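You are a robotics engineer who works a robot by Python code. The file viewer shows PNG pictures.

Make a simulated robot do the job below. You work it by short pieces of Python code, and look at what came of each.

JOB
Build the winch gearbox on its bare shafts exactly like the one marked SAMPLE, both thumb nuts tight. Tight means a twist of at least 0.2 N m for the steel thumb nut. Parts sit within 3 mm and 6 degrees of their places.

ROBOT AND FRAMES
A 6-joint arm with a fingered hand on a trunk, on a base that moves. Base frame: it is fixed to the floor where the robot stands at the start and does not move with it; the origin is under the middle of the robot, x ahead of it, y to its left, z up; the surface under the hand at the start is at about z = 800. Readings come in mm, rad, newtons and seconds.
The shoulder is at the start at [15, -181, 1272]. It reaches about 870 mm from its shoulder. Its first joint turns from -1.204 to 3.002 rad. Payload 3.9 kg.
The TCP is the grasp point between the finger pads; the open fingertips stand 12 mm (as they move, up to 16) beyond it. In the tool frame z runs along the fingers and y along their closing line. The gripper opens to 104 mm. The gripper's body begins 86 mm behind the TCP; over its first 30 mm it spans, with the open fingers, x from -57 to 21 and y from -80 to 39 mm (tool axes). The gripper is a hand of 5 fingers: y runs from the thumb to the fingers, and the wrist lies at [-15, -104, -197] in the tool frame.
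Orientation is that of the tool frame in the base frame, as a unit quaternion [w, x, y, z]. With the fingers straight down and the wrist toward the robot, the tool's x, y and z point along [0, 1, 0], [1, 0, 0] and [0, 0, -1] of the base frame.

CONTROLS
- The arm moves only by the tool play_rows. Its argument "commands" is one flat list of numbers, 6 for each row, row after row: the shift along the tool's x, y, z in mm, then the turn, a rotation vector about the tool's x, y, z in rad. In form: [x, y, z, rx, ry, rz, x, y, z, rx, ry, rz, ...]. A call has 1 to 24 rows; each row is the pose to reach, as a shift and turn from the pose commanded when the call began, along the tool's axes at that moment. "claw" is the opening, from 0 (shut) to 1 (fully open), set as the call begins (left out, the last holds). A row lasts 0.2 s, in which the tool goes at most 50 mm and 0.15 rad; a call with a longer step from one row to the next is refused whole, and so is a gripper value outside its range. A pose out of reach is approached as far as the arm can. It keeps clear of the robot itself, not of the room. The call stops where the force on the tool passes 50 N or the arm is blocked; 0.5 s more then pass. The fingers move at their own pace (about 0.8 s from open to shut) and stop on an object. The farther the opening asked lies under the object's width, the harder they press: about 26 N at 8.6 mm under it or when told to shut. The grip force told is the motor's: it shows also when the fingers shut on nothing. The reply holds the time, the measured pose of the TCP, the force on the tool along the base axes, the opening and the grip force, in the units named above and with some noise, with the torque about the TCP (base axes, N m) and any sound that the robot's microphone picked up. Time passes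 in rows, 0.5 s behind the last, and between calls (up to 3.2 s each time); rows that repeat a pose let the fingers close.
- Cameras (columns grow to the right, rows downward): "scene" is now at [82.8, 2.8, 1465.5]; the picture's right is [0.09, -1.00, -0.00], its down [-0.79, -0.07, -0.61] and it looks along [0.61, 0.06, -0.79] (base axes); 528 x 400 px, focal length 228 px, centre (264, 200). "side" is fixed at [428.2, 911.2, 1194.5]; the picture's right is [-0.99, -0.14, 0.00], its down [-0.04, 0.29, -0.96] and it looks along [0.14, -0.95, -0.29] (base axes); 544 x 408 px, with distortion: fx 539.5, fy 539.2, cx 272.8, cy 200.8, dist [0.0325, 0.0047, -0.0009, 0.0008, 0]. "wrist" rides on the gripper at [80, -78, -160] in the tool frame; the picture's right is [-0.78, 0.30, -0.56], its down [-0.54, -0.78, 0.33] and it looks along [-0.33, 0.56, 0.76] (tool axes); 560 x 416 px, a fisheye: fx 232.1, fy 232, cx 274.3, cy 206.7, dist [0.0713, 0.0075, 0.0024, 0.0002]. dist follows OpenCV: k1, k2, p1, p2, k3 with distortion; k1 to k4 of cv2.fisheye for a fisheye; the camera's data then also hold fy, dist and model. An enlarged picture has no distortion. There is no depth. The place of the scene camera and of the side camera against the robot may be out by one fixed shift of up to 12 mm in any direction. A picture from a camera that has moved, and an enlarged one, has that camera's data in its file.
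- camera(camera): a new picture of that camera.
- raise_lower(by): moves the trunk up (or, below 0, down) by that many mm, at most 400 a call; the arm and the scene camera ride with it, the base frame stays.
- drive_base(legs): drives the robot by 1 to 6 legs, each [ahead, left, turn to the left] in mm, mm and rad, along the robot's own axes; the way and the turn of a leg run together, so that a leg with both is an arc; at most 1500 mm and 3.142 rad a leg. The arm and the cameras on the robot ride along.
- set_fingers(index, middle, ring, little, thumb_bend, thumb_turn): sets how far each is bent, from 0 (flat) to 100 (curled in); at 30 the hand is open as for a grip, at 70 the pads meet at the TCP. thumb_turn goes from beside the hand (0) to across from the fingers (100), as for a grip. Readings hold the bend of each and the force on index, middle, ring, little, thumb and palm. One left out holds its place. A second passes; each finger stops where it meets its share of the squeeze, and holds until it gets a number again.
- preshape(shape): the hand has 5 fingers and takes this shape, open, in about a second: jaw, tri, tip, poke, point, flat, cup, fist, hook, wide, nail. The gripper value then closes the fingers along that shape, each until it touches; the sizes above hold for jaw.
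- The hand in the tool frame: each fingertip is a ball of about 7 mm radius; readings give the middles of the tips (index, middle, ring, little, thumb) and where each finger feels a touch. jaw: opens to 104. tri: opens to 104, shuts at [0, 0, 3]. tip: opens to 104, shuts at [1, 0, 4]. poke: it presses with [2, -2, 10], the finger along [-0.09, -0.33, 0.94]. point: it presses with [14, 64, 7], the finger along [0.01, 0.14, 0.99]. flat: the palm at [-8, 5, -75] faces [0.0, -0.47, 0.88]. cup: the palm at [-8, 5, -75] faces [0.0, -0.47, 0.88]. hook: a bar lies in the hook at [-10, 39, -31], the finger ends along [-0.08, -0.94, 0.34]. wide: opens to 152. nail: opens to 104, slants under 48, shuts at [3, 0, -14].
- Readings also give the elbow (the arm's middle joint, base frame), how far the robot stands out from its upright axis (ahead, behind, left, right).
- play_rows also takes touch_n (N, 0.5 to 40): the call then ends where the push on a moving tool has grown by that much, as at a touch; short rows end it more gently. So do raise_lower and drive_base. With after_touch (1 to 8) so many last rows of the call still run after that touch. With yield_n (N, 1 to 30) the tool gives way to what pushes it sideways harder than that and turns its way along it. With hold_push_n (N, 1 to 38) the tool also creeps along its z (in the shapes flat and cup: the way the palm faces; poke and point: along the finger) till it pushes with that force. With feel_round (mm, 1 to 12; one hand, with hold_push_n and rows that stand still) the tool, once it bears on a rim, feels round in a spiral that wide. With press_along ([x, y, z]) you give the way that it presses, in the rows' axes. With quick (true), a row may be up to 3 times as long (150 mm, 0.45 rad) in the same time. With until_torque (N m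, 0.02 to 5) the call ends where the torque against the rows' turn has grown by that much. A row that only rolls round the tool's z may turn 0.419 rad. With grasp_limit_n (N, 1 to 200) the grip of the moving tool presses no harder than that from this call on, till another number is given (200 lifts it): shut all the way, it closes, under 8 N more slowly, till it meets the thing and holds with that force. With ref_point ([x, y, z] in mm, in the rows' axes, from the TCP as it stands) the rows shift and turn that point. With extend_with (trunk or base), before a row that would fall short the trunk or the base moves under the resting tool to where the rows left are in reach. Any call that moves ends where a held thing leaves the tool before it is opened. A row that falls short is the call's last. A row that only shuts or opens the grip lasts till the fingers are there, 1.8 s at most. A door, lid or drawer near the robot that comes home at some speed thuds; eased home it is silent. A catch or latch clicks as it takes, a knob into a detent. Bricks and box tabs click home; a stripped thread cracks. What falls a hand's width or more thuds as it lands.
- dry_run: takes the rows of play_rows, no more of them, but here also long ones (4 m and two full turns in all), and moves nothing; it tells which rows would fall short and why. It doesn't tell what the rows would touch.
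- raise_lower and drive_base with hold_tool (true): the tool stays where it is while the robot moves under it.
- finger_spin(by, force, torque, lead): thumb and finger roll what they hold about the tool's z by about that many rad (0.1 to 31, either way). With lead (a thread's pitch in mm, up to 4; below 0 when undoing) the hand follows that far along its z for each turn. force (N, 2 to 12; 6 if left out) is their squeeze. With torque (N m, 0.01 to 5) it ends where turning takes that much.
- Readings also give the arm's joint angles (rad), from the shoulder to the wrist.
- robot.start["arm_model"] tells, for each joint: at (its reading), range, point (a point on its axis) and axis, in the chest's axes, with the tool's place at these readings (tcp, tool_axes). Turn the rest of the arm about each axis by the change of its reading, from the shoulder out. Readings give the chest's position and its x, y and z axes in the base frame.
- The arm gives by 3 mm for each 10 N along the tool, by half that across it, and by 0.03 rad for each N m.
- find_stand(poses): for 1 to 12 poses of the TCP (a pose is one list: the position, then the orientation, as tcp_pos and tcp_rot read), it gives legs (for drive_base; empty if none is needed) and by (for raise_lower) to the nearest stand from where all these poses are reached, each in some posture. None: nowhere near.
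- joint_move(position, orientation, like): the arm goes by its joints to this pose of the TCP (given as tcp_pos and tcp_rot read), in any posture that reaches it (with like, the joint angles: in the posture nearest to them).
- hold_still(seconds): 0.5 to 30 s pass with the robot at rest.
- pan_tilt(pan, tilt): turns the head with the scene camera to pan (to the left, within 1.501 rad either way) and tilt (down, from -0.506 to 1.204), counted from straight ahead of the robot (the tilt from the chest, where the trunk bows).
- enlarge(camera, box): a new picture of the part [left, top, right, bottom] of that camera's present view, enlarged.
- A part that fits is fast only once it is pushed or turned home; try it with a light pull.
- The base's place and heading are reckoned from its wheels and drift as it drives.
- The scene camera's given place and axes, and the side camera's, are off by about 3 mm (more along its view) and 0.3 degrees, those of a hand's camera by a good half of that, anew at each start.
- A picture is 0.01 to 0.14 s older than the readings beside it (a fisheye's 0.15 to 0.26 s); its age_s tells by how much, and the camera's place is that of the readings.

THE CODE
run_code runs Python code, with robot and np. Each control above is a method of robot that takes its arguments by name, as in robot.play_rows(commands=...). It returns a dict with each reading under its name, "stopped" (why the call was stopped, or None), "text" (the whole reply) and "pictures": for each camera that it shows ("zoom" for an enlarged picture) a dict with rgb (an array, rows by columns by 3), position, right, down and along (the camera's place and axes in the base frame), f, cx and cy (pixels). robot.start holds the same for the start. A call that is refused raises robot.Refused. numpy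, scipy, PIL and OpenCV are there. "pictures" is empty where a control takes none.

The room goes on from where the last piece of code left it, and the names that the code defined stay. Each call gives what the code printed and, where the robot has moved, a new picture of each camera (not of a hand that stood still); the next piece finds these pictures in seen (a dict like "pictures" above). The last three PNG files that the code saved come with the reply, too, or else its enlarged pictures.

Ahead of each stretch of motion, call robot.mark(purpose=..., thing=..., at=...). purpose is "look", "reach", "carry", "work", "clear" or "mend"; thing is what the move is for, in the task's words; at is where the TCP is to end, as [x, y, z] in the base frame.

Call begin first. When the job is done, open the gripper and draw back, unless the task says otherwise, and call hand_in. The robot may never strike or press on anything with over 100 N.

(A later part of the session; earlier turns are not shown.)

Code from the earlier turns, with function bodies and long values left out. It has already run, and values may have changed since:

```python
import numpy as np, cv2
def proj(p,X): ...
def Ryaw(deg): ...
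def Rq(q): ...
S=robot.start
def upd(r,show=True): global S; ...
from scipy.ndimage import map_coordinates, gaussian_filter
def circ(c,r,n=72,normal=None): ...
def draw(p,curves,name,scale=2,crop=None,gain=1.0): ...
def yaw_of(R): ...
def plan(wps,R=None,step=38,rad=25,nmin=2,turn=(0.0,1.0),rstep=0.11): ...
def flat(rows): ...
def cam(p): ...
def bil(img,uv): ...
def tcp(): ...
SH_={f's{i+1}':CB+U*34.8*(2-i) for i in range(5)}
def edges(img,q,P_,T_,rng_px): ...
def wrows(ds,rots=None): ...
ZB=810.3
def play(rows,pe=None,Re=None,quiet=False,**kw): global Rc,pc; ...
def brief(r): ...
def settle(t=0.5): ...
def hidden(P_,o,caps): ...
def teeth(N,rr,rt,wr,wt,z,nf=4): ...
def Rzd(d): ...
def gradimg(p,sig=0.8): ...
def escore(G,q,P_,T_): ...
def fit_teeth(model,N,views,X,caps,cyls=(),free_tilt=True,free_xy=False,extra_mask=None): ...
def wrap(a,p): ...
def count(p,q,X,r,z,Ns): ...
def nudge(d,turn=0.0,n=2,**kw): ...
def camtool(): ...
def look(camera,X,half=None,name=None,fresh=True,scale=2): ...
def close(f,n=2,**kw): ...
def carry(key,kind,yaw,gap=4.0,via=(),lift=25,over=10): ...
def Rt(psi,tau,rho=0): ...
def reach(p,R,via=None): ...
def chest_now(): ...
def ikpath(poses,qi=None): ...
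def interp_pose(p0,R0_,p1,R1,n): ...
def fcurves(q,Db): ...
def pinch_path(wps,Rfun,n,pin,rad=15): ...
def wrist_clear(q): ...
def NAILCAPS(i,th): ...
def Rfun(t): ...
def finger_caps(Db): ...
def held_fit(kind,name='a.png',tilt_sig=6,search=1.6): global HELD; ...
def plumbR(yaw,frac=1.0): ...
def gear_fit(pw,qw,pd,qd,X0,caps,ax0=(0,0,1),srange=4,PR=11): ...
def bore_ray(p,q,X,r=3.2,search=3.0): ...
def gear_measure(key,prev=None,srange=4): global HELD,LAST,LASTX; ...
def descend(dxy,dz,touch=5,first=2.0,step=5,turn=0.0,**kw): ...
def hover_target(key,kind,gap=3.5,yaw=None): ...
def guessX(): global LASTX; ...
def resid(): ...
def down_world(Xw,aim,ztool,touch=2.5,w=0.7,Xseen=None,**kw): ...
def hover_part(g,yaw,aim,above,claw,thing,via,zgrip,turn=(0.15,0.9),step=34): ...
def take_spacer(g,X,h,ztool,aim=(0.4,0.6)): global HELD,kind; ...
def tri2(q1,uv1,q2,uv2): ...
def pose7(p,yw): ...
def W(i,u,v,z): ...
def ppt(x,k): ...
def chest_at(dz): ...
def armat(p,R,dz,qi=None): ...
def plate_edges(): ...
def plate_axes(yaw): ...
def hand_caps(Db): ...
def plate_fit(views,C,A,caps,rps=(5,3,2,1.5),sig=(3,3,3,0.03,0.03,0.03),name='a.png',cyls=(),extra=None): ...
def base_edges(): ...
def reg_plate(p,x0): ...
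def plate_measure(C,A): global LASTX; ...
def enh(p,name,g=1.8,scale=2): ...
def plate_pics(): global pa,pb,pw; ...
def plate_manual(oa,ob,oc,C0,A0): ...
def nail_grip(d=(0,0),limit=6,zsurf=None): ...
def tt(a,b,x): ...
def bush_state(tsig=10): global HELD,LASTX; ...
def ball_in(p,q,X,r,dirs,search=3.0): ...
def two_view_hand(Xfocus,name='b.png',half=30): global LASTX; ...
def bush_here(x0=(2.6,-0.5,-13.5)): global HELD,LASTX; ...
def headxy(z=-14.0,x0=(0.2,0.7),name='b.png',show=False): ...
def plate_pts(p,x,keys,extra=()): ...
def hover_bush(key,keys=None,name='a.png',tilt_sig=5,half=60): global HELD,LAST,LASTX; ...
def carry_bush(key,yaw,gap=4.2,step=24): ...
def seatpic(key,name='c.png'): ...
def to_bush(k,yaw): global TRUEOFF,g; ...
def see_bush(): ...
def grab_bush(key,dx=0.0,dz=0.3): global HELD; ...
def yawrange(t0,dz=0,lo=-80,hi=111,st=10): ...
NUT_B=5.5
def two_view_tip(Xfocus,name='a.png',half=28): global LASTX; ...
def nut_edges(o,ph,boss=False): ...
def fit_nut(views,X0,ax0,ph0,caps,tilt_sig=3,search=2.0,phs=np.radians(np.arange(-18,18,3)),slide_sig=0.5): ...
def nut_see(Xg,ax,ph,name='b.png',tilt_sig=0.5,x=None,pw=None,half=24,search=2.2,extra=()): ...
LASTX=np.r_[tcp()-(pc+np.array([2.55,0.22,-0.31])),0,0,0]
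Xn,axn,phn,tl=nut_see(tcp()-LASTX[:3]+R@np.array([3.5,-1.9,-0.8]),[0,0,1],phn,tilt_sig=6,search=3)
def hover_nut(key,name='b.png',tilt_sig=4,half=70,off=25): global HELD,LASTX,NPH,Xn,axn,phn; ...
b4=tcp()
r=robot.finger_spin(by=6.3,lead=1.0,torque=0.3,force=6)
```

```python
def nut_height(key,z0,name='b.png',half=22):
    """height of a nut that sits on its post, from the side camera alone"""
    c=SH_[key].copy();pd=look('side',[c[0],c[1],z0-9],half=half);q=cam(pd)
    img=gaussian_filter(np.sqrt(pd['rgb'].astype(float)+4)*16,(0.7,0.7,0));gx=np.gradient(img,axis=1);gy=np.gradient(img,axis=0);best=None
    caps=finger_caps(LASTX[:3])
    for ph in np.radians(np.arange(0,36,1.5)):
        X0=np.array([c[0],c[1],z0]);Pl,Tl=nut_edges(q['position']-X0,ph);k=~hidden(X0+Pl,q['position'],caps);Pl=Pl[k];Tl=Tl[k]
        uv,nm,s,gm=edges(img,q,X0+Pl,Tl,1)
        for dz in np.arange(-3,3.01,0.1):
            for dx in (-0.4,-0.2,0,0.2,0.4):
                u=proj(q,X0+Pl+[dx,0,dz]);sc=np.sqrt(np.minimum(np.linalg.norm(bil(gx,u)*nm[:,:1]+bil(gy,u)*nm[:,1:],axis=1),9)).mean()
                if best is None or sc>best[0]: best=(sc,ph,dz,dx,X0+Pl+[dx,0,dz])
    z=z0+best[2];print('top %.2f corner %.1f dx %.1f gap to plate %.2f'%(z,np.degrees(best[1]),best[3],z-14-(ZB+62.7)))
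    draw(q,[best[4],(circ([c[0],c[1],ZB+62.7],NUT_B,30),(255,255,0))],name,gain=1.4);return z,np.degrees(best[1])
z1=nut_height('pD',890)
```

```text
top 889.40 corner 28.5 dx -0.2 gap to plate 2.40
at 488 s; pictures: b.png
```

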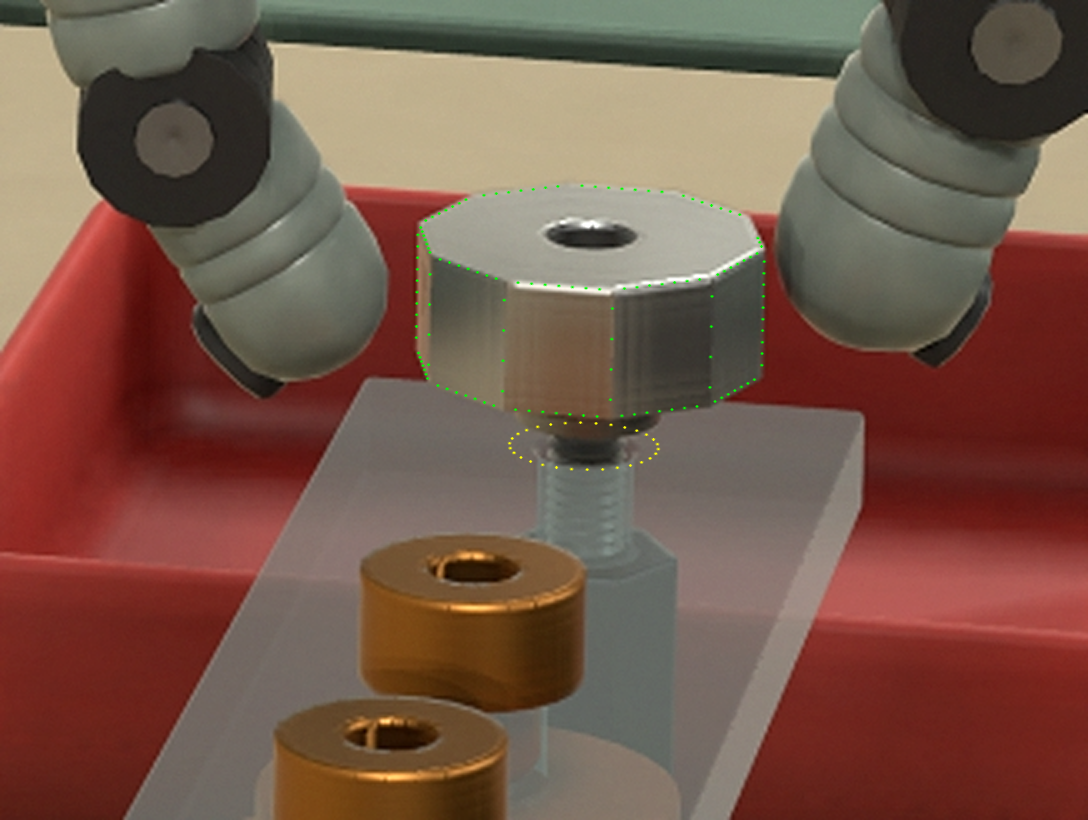

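```python
b4=tcp();r=robot.finger_spin(by=18.5,lead=1.3,torque=0.3,force=6);upd(r);print(tcp()-b4)
z2=nut_height('pD',887)
```

```text
clock: 557.1
tcp_pos: [476.5, -31.7, 885.4]
tcp_rot: [-0.001, 0.985, 0.173, -0.003]
force: [0.0, -1.5, 0.4]
mean force: [-1.23, -0.75, -0.28]
wrist_torque: [0.0, -0.04, -0.02]
width: 25.2
gripper_force: 0.0
shape: tip
bend: [58.0, 100.0, 100.0, 100.0, 62.0, 100.0]
finger forces: [1.8, 0.1, 0.0, 0.0, 0.4, 0.0]
fingertips: [[0.6, 22.2, 3.7], [-7.4, -2.3, -58.4], [-24.9, -5.5, -65.7], [-37.9, -4.8, -69.6], [-3.7, -15.4, 2.1]]
touch: [[1.5, 15.9, 3.7], -, -, -, [-0.1, -7.3, 1.6]]
joint angles: [-0.056, 0.279, 0.0, 1.778, -0.37, -1.789, 1.611]
elbow: [139.5, -32.8, 1033.2]
trunk travel left (down, up): [-455.0, 3.0]
robot x, y, heading: [-1.1, 200.9, 0.45]
stands out: [364.0, 309.0, 285.0, 468.0]
chest position: [-25.0, 185.6, 1350.6]
chest axes: [[0.8999, 0.4362, 0.0], [-0.4362, 0.8999, 0.0029], [0.0012, -0.0026, 1.0]]
head pan, tilt: [0.089, 0.89]
fingers rolled: 17.244
strokes: 22
[-4.1  3.6 -5.5]
top 886.60 corner 34.5 dx -0.2 gap to plate -0.40
at 557 s; pictures: scene, wrist, side, b.png
```

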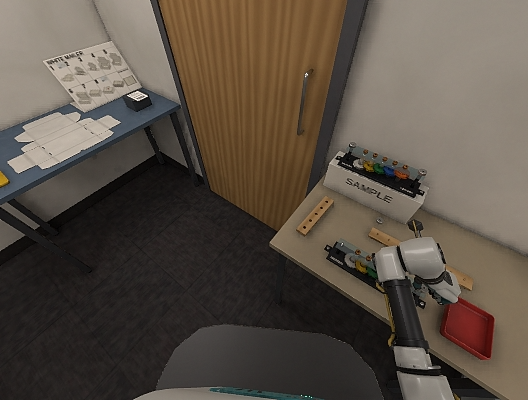

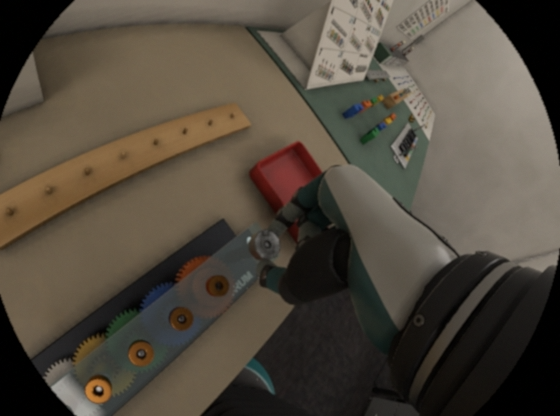

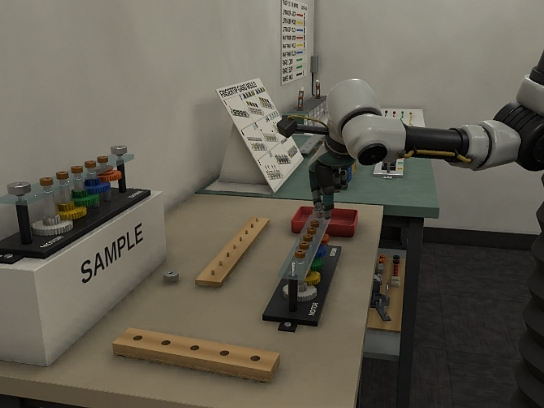

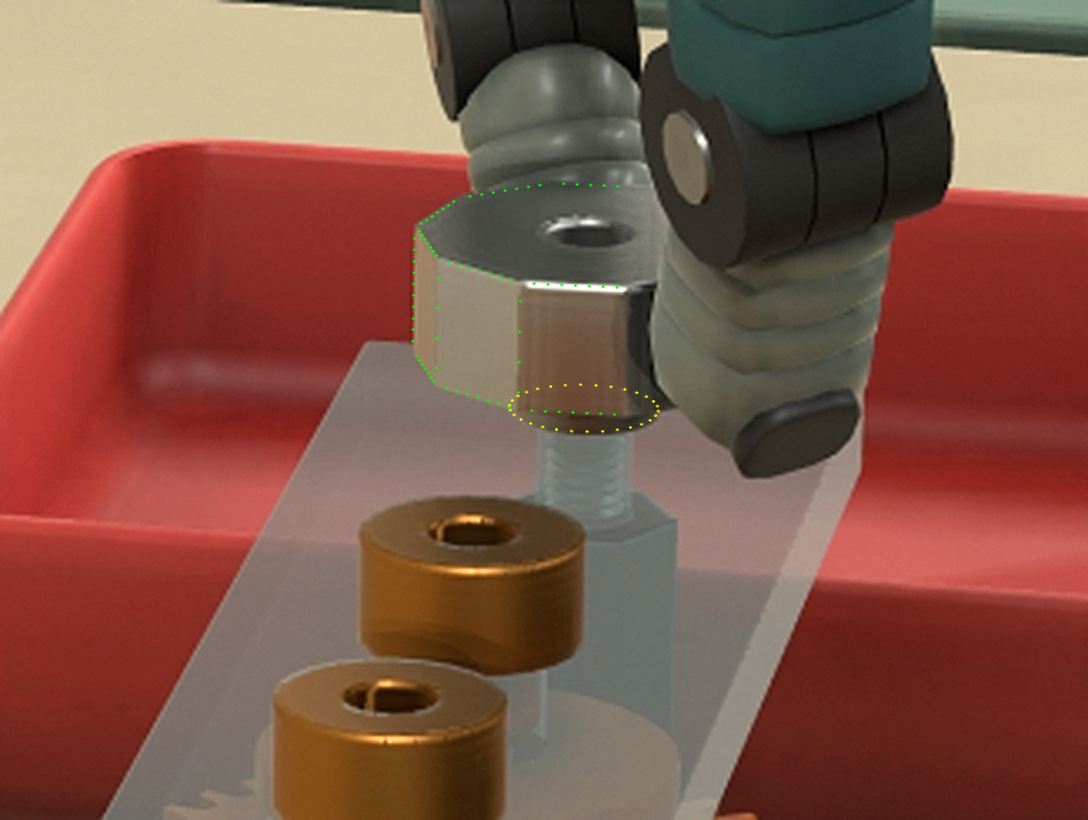

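```python
print({k:v for k,v in r.items() if k not in('pictures','text','fingertips','chest axes')})
Rr=Rq(S['tcp_rot']);print(yaw_of(Rr),Rr[:,2])
Rc=Ryaw(yaw_of(Rr));pc=tcp()-np.array([0.8,-1.3,-0.5])
LASTX=np.r_[-2.5,-1.4,0.5,0,0,0]
HELD=(Rr.T@(np.array([481.8,-33.4,886.6])+LASTX[:3]-tcp()),np.array([0,0,-1.]));print(HELD)
NPH=np.radians(34.5-yaw_of(Rc));off=hover_nut('pD',tilt_sig=0.5)
```

```text
{'stopped': None, 'clock': 557.1, 'tcp_pos': [476.5, -31.7, 885.4], 'tcp_rot': [-0.001, 0.985, 0.173, -0.003], 'force': [0.0, -1.5, 0.4], 'mean force': [-1.23, -0.75, -0.28], 'wrist_torque': [0.0, -0.04, -0.02], 'width': 25.2, 'gripper_force': 0.0, 'shape': 'tip', 'bend': [58.0, 100.0, 100.0, 100.0, 62.0, 100.0], 'finger forces': [1.8, 0.1, 0.0, 0.0, 0.4, 0.0], 'touch': [[1.5, 15.9, 3.7], None, None, None, [-0.1, -7.3, 1.6]], 'joint angles': [-0.056, 0.279, 0.0, 1.778, -0.37, -1.789, 1.611], 'elbow': [139.5, -32.8, 1033.2], 'trunk travel left (down, up)': [-455.0, 3.0], 'robot x, y, heading': [-1.1, 200.9, 0.45], 'stands out': [364.0, 309.0, 285.0, 468.0], 'chest position': [-25.0, 185.6, 1350.6], 'head pan, tilt': [0.089, 0.89], 'fingers rolled': 17.244, 'strokes': 22}
-70.07744611868975 [-0.01  0.   -1.  ]
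(array([ 1.57,  3.86, -1.72]), array([ 0.,  0., -1.]))
reg [0.12 0.57 1.38] true-cmd [ 0.68 -1.87 -1.88] inl 0.68/68
nut [481.5  -32.68 886.87] slide [-0.07 -0.15  0.12] tilt [-0.21  0.38] corner 34.0 in tool [ 4.54  2.24 -3.  ] inl ['0.69/112', '0.71/92']
bottom off post [ -0.25   0.65 -12.23] top off [-0.31  0.74  1.77]
at 557 s; pictures: a.png, b.png
```

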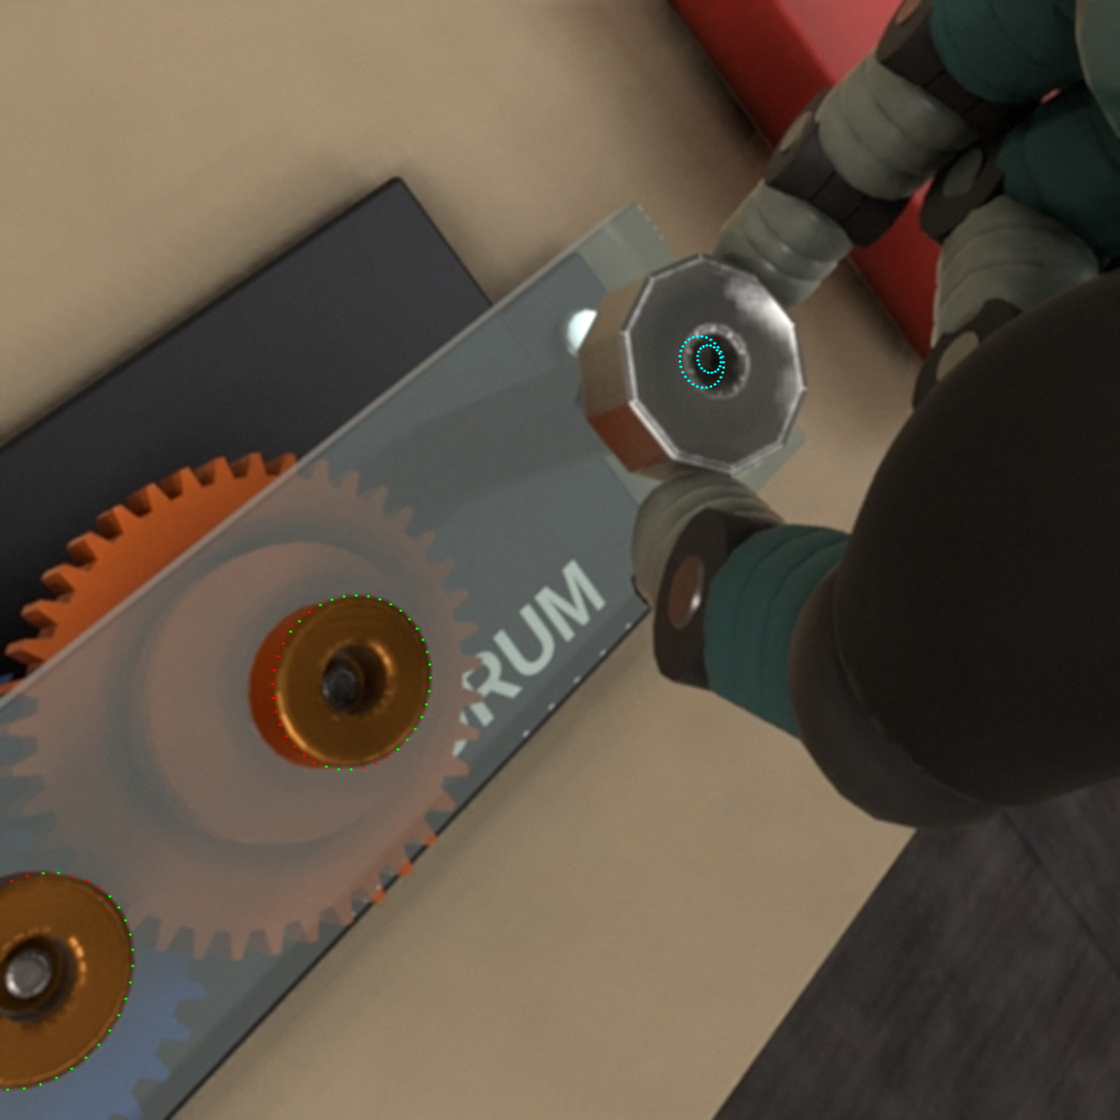

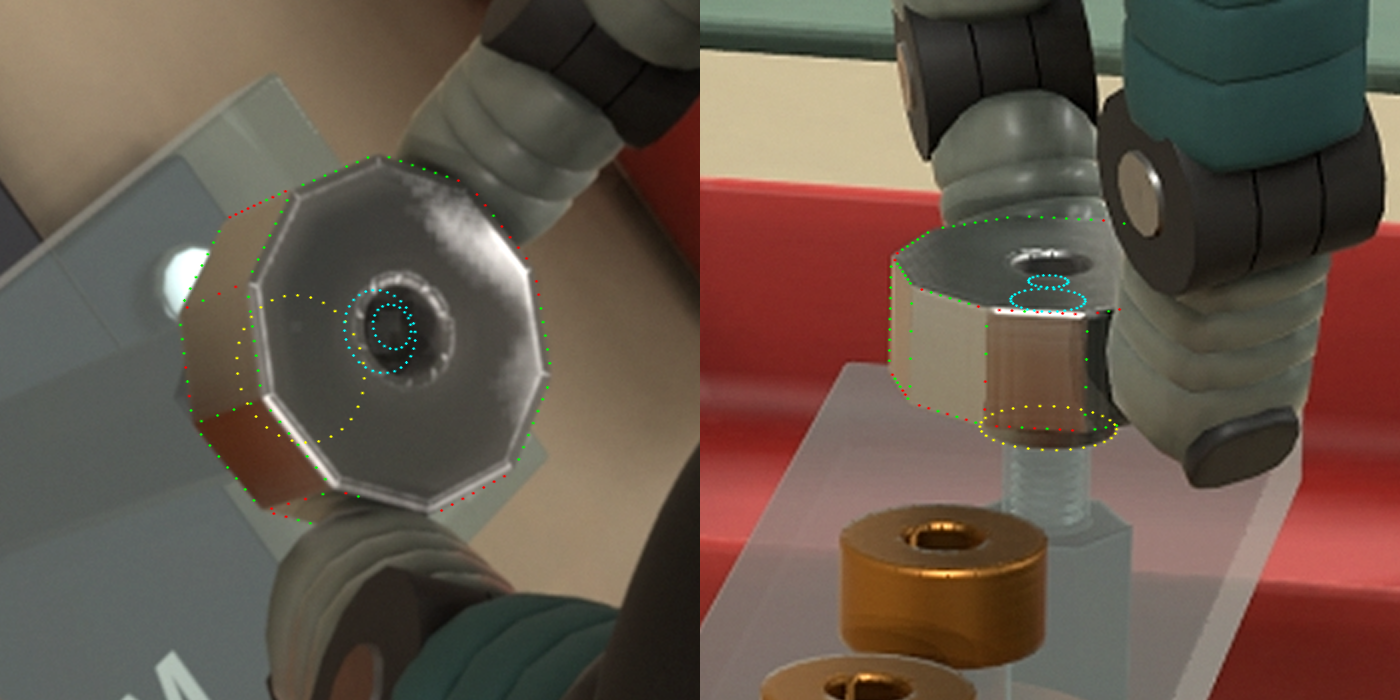

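```python
robot.mark(purpose='work',thing='steel thumb nut',at=[482.0,-31.0,886.5])
t=np.array([478.8,-30.9,887.9])
rows,pe_,Re_=plan([t],16,step=30,rstep=0.125);print(len(rows),robot.dry_run(commands=flat(rows))['text'].split('\n')[0])
r=play([[0,0,0,0,0,0]]+rows,claw=0.42)
r=robot.preshape(shape='tri');upd(r,False);brief(r);print(S['fingertips'])
settle();LASTX=np.r_[tcp()-(pc+np.array([3.3,-0.1,-1.3])),0,0,0]
HELD=(np.array([-1.5,-1,-0.3]),np.array([0,0,-1.]));NPH=np.radians(34-16);off=hover_nut('pD',tilt_sig=0.5)
```

```text
13 every row is in reach
t 560.7 | pos [478.0, -32.5, 886.8] cmd [478.8 -30.9 887.9] | F [-0.5, 0.7, -0.4] | w 42.9 gf 0.1 ff [0.0, 0.0, 0.0, 0.0, 0.0, 0.0] | tips [-0.5, 29.2, 4.4] [-0.1, -30.6, 2.5]
t 561.6 | pos [478.0, -32.5, 886.9] cmd [478.8 -30.9 887.9] | F [0.8, 0.8, -0.6] | w 95.5 gf 0.0 ff [0.0, 0.0, 0.0, 0.0, 0.1, 0.0] | tips [7.7, 55.9, 4.4] [-0.5, -58.5, 1.8]
[[7.7, 55.9, 4.4], [-9.2, 53.4, 3.8], [-25.6, -7.1, -55.1], [-37.3, -8.0, -61.6], [-0.5, -58.5, 1.8]]
reg [-3.42 -1.65  0.79] true-cmd [ 2.82  0.15 -1.69] inl 0.82/77
nut [481.51 -32.42 887.06] slide [ 0.22 -0.14  0.18] tilt [0.01 0.79] corner 34.1 in tool [-1.77 -0.4  -1.03] inl ['0.58/141', '0.72/141']
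bottom off post [ -0.3    0.81 -12.04] top off [-0.3   1.01  1.96]
at 565 s; pictures: scene, wrist, side, a.png, b.png
```

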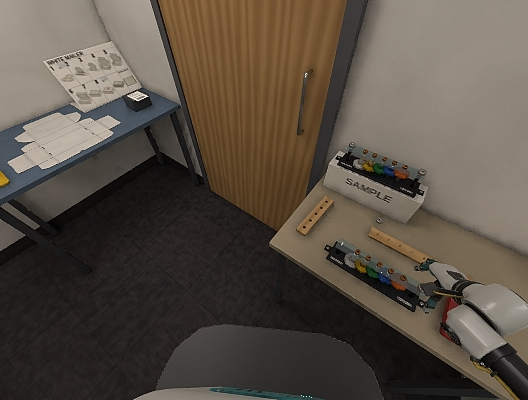

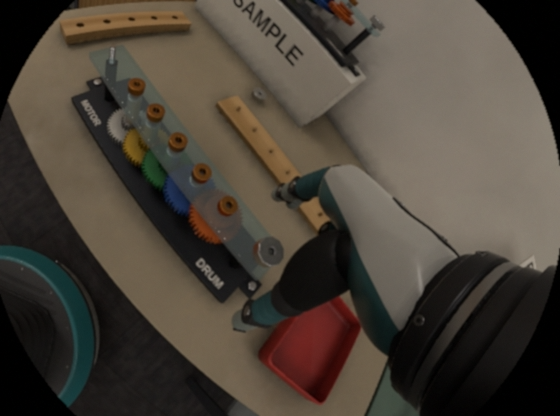

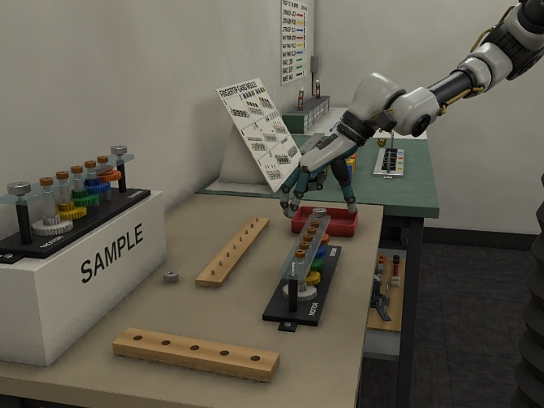

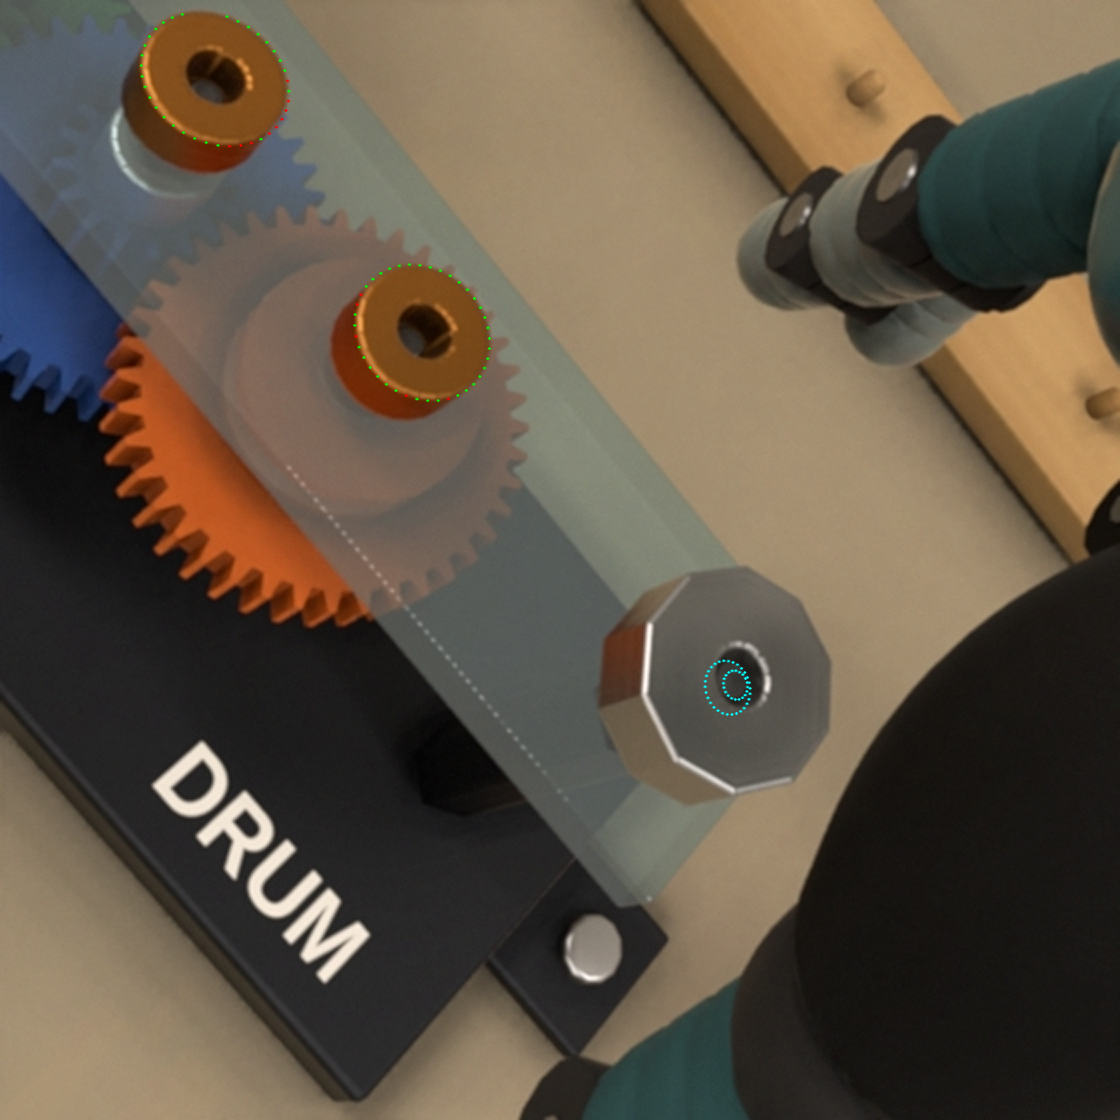

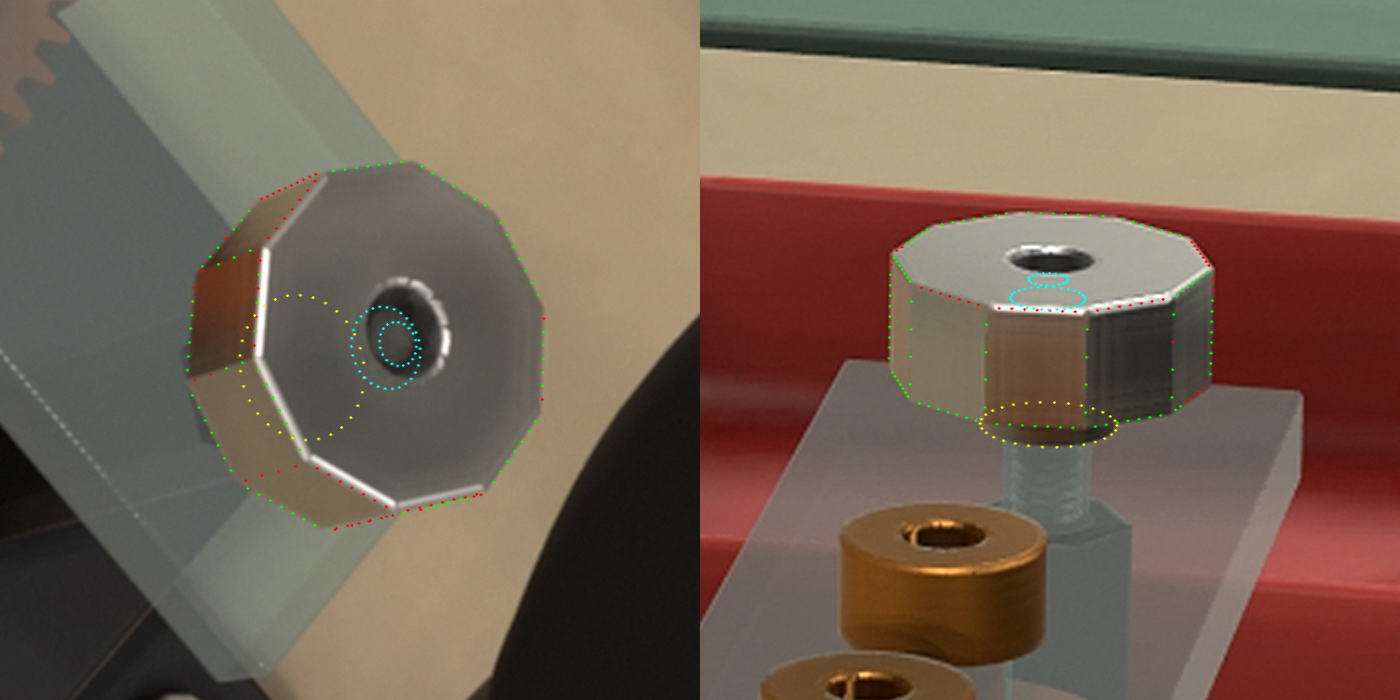

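```python
r=play([[-0.3,0,-0.5,0,0,0]]*5,claw=0,grasp_limit_n=200);settle();print(S['finger forces'],S['touch'],S['mean force'],S['wrist_torque'],S['fingertips'])
Xn,axn,phn,tl=nut_see(Xn,[0,0,1],phn)
```

```text
t 571.3 | pos [481.8, -33.7, 893.1] cmd [478.88 -31.19 888.4 ] | F [3.3, -5.2, 15.0] | w 15.1 gf 26.1 ff [0.0, 23.8, 0.0, 0.0, 39.4, 0.0] | tips [6.9, 19.7, 1.2] [3.0, -10.1, 0.6]
   > mean force: [2.25, -3.86, 10.27]
   > touch: [-, [-7.2, 11.1, 8.8], -, -, [0.7, -11.8, 8.2]]
[0.1, 23.9, 0.1, 0.0, 39.5, 0.0] [None, [-6.4, 11.5, 8.8], None, None, [0.7, -11.4, 7.6]] [2.86, -5.12, 14.02] [-0.01, 0.08, -0.01] [[6.9, 19.7, 1.2], [-7.9, 15.2, 8.8], [-24.4, -3.7, -65.9], [-37.1, -5.3, -70.2], [3.0, -10.1, 0.6]]
nut [481.48 -31.74 887.17] slide [ 1.54 -0.96  1.19] tilt [-0.28  0.44] corner 33.4 in tool [ 0.05 -2.15  3.95] inl ['0.70/88', '0.59/113']
at 572 s; pictures: scene, wrist, side, b.png
```

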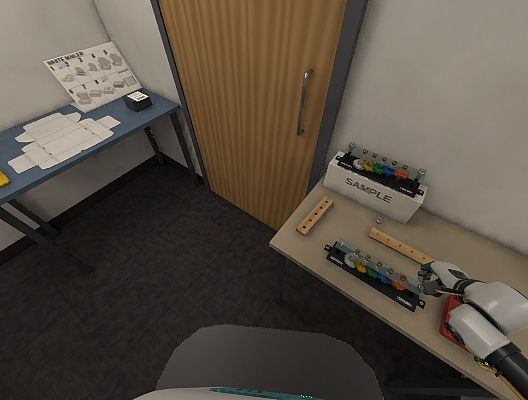

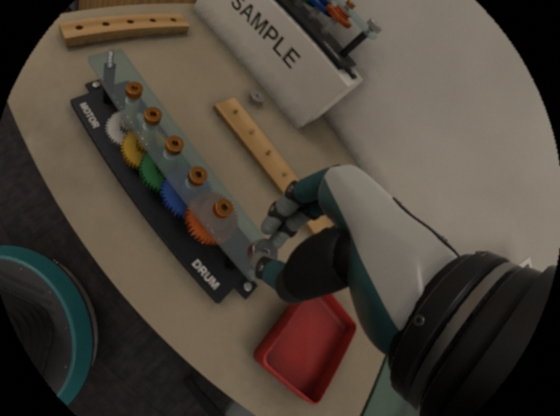

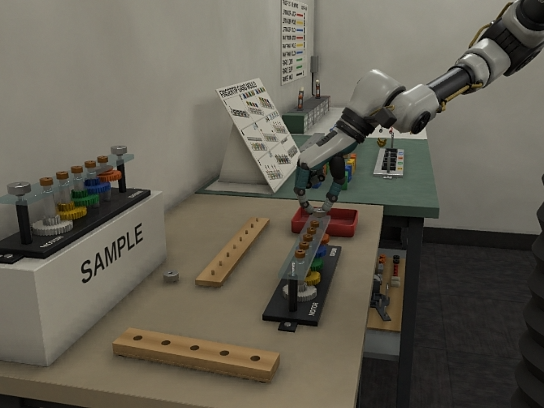

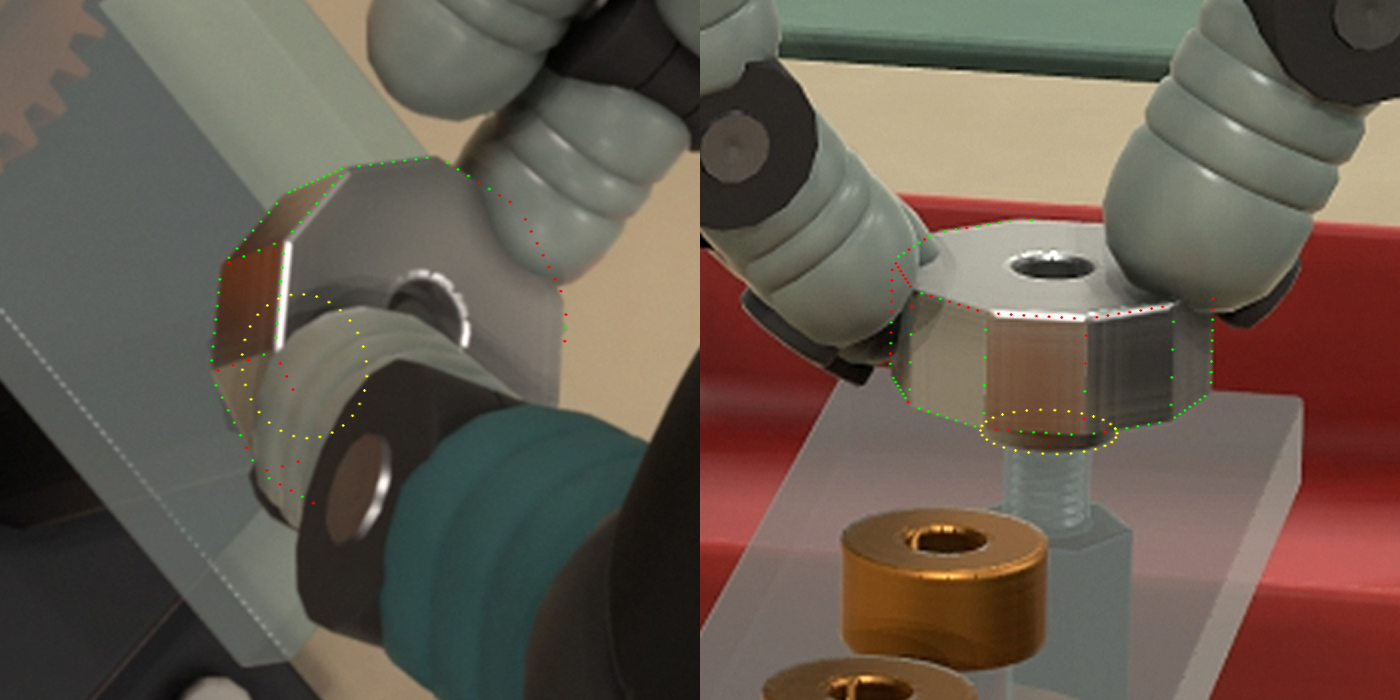

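```python
robot.mark(purpose='mend',thing='steel thumb nut',at=[482.0,-31.0,884.7])
r=play([[0,0,0,0,0,0],[0,0,0,0,0,0],[0.3,0,1.0,0,0,0],[0.3,0,2.0,0,0,0]],claw=0.32);settle();print(S['finger forces'],S['mean force'],S['fingertips'])
LASTX=np.r_[tcp()-(pc+np.array([2.8,0.15,-1.7])),0,0,0]
HELD=(np.array([-1.8,-0.4,-2.5]),np.array([0,0,-1.]));NPH=np.radians(34-16);off=hover_nut('pD',tilt_sig=0.5)
```

```text
t 575.0 | pos [478.3, -33.8, 885.8] cmd [478.8 -30.9 886.4] | F [0.5, -1.1, 0.2] | w 32.3 gf 0.0 ff [0.0, 0.1, 0.1, 0.0, 0.0, 0.0] | tips [8.8, 23.3, 4.1] [-0.1, -24.5, 2.7]
[0.0, 0.0, 0.1, 0.1, 0.0, 0.1] [0.08, -0.16, 0.09] [[8.8, 23.3, 4.1], [-8.9, 24.2, 4.5], [-25.2, -6.9, -55.1], [-35.8, -8.2, -61.7], [-0.1, -24.5, 2.7]]
reg [-2.36 -2.17  1.21] true-cmd [ 1.96 -0.83 -1.71] inl 0.80/75
nut [481.5  -32.51 887.1 ] slide [ 0.16 -0.1   0.14] tilt [-0.17  0.52] corner 34.2 in tool [-1.09  0.62 -2.56] inl ['0.67/141', '0.70/141']
bottom off post [ -0.26   0.78 -12.  ] top off [-0.3   0.91  2.  ]
at 576 s; pictures: scene, wrist, side, a.png, b.png
```

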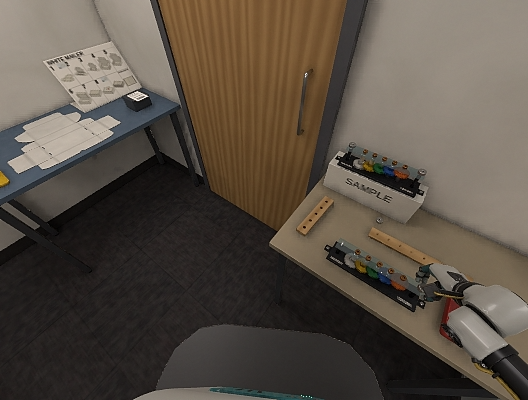

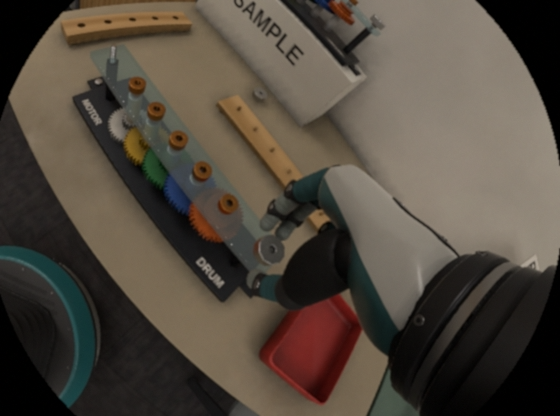

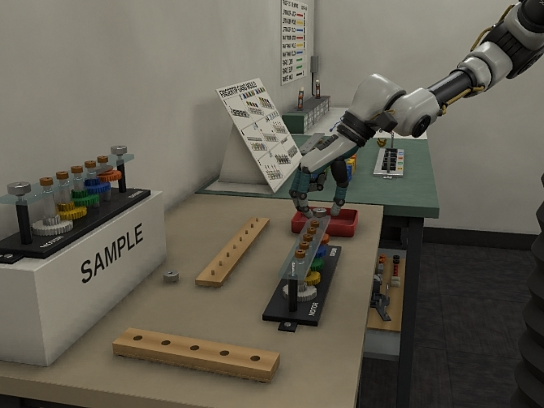

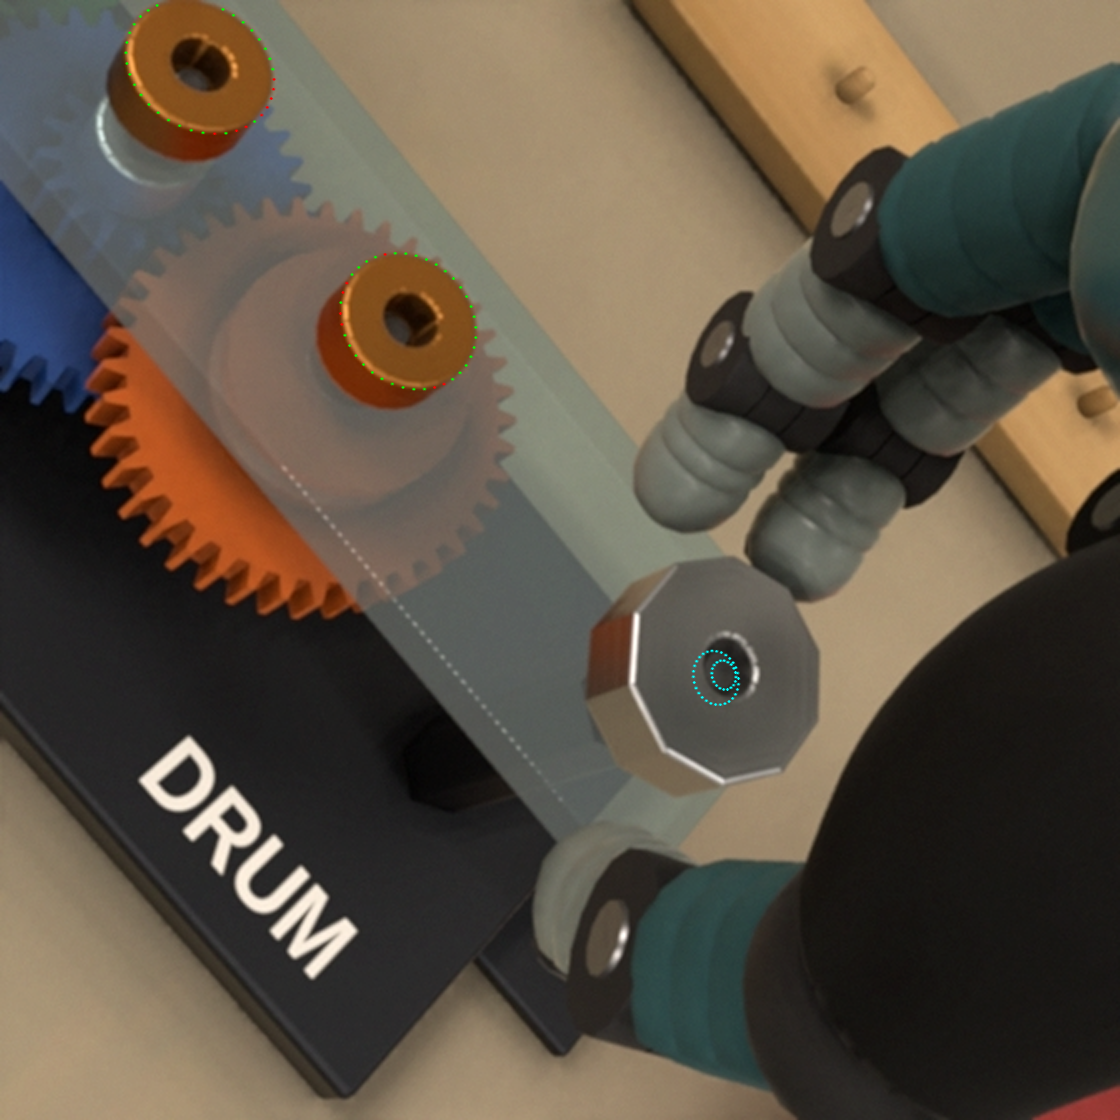

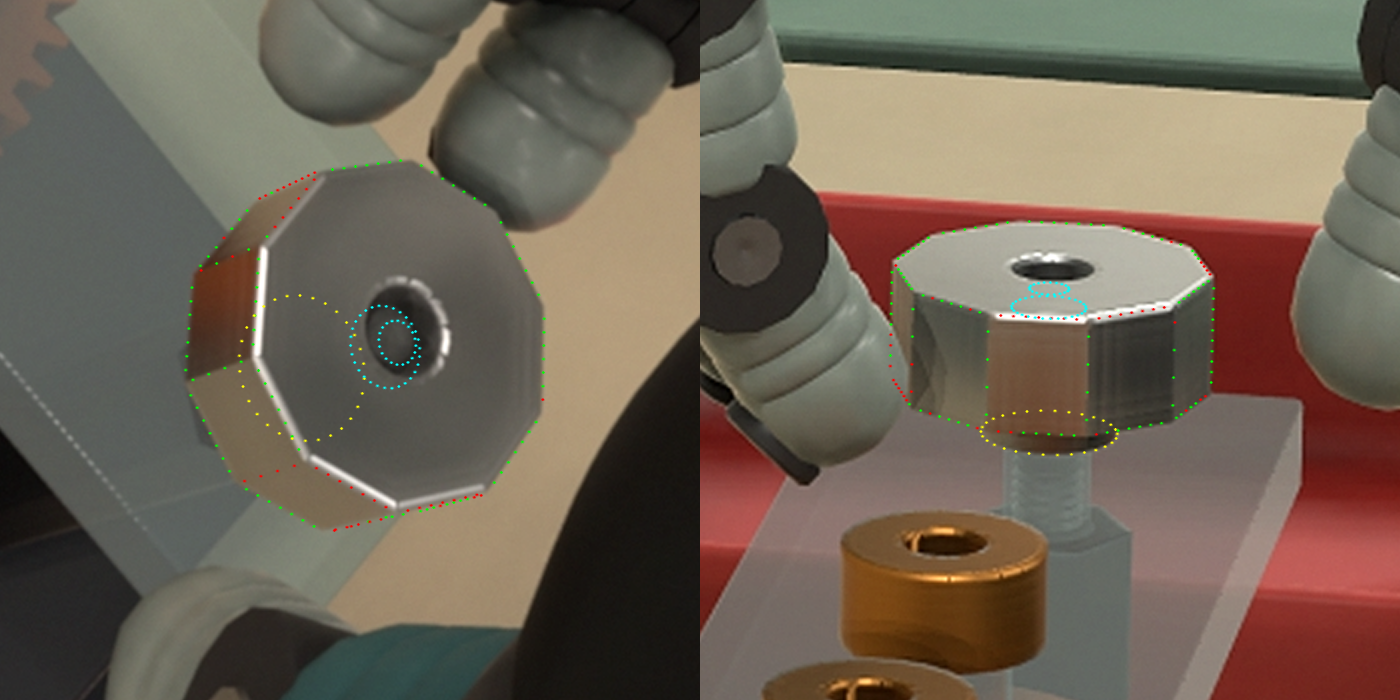

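```python
r=play([[-1.0,0,0,0,0,0]]*2,quiet=True)
r=play([[0,0,0,0,0,0]]*3,claw=0,grasp_limit_n=14);settle();print(S['finger forces'],S['touch'],S['mean force'],S['wrist_torque'],S['fingertips'])
Xn,axn,phn,tl=nut_see(Xn,[0,0,1],phn)
```

```text
t 577.8 | pos [478.6, -35.0, 885.7] cmd [479.08 -31.86 886.4 ] | F [0.9, 0.5, -0.6] | w 20.1 gf 9.8 ff [4.0, 4.7, 0.1, 0.0, 7.3, 0.0] | tips [9.4, 16.6, 3.9] [0.8, -16.6, 2.9]
   > mean force: [0.59, 0.14, -0.12]
   > touch: [[6.8, 13.3, 4.0], [-6.1, 13.7, 4.9], -, -, [-0.3, -10.9, 3.0]]
[3.9, 4.5, 0.0, 0.0, 7.2, 0.1] [[6.5, 12.6, 3.3], [-7.2, 13.3, 4.1], None, None, [-0.3, -10.7, 2.6]] [1.13, 0.87, -0.4] [0.0, -0.03, 0.01] [[9.4, 16.6, 3.9], [-8.4, 18.1, 4.4], [-24.7, -5.0, -66.2], [-37.2, -5.6, -70.8], [1.4, -16.6, 1.8]]
nut [481.58 -32.49 886.92] slide [ 0.13 -0.08  0.11] tilt [-0.06  0.79] corner 34.5 in tool [ 0.08  0.69 -2.75] inl ['0.66/109', '0.63/93']
at 578 s; pictures: scene, wrist, side, b.png
```

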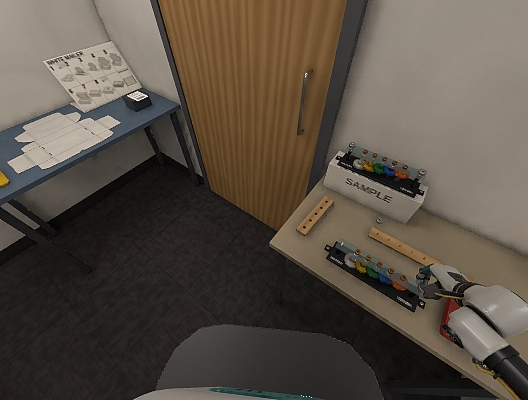

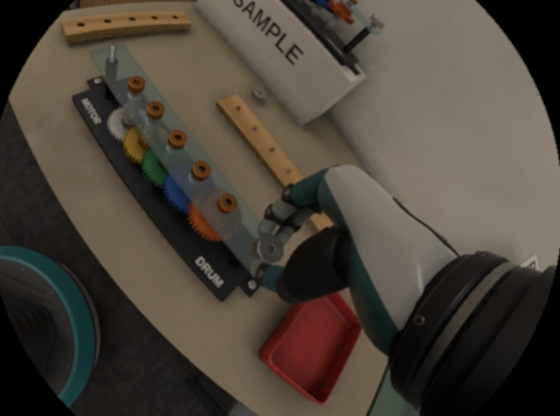

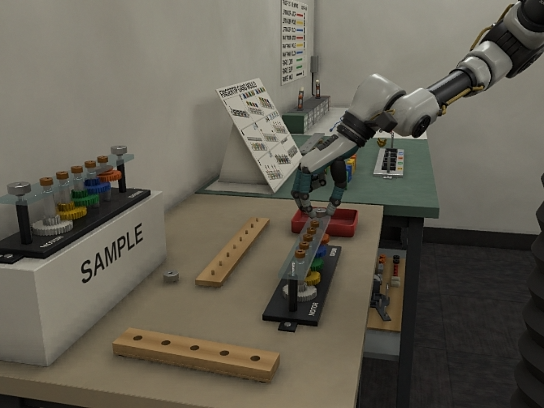

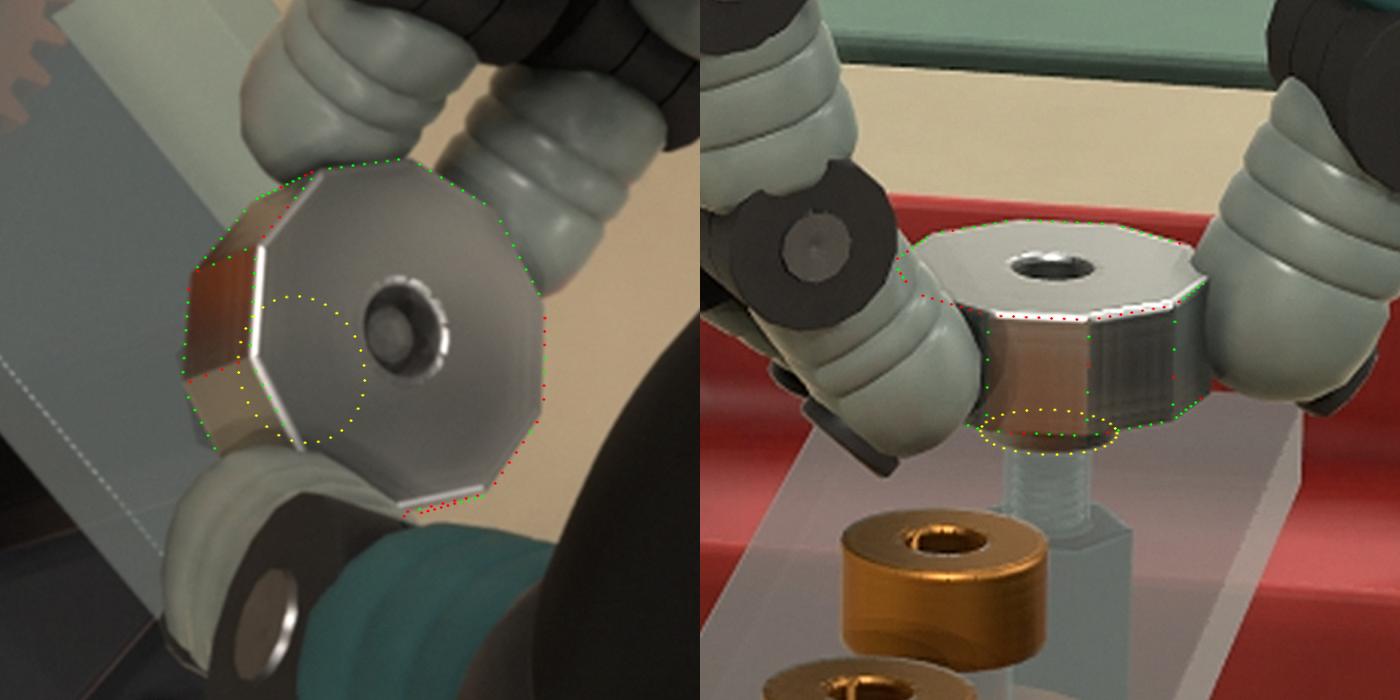

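```python
robot.mark(purpose='work',thing='steel thumb nut',at=[482.0,-32.0,884.7])
r=play([[0,0,0,0,0,0]]*2,claw=0,grasp_limit_n=20);settle();print(S['finger forces'],S['touch'],S['mean force'],S['wrist_torque'],S['fingertips'],S['gripper_force'])
```

```text
t 578.9 | pos [478.9, -34.8, 885.5] cmd [479.08 -31.86 886.4 ] | F [0.5, 1.2, -0.3] | w 20.8 gf 14.1 ff [7.0, 7.1, 0.0, 0.0, 11.2, 0.0] | tips [9.4, 16.6, 3.9] [1.4, -16.6, 1.8]
   > mean force: [0.95, 0.73, 0.09]
   > touch: [[7.8, 12.6, 5.1], [-6.7, 13.5, 4.8], -, -, [-0.9, -11.6, 1.5]]
[7.0, 7.1, 0.0, 0.0, 11.3, 0.0] [[6.7, 13.1, 4.4], [-7.2, 12.3, 3.8], None, None, [-0.2, -10.5, 1.9]] [1.21, 0.67, 0.1] [-0.02, -0.08, 0.0] [[7.5, 17.5, 4.2], [-8.4, 18.1, 4.4], [-25.1, -4.2, -65.8], [-36.3, -5.6, -70.7], [1.4, -16.6, 1.8]] 13.9
at 579 s; pictures: scene, wrist, side
```

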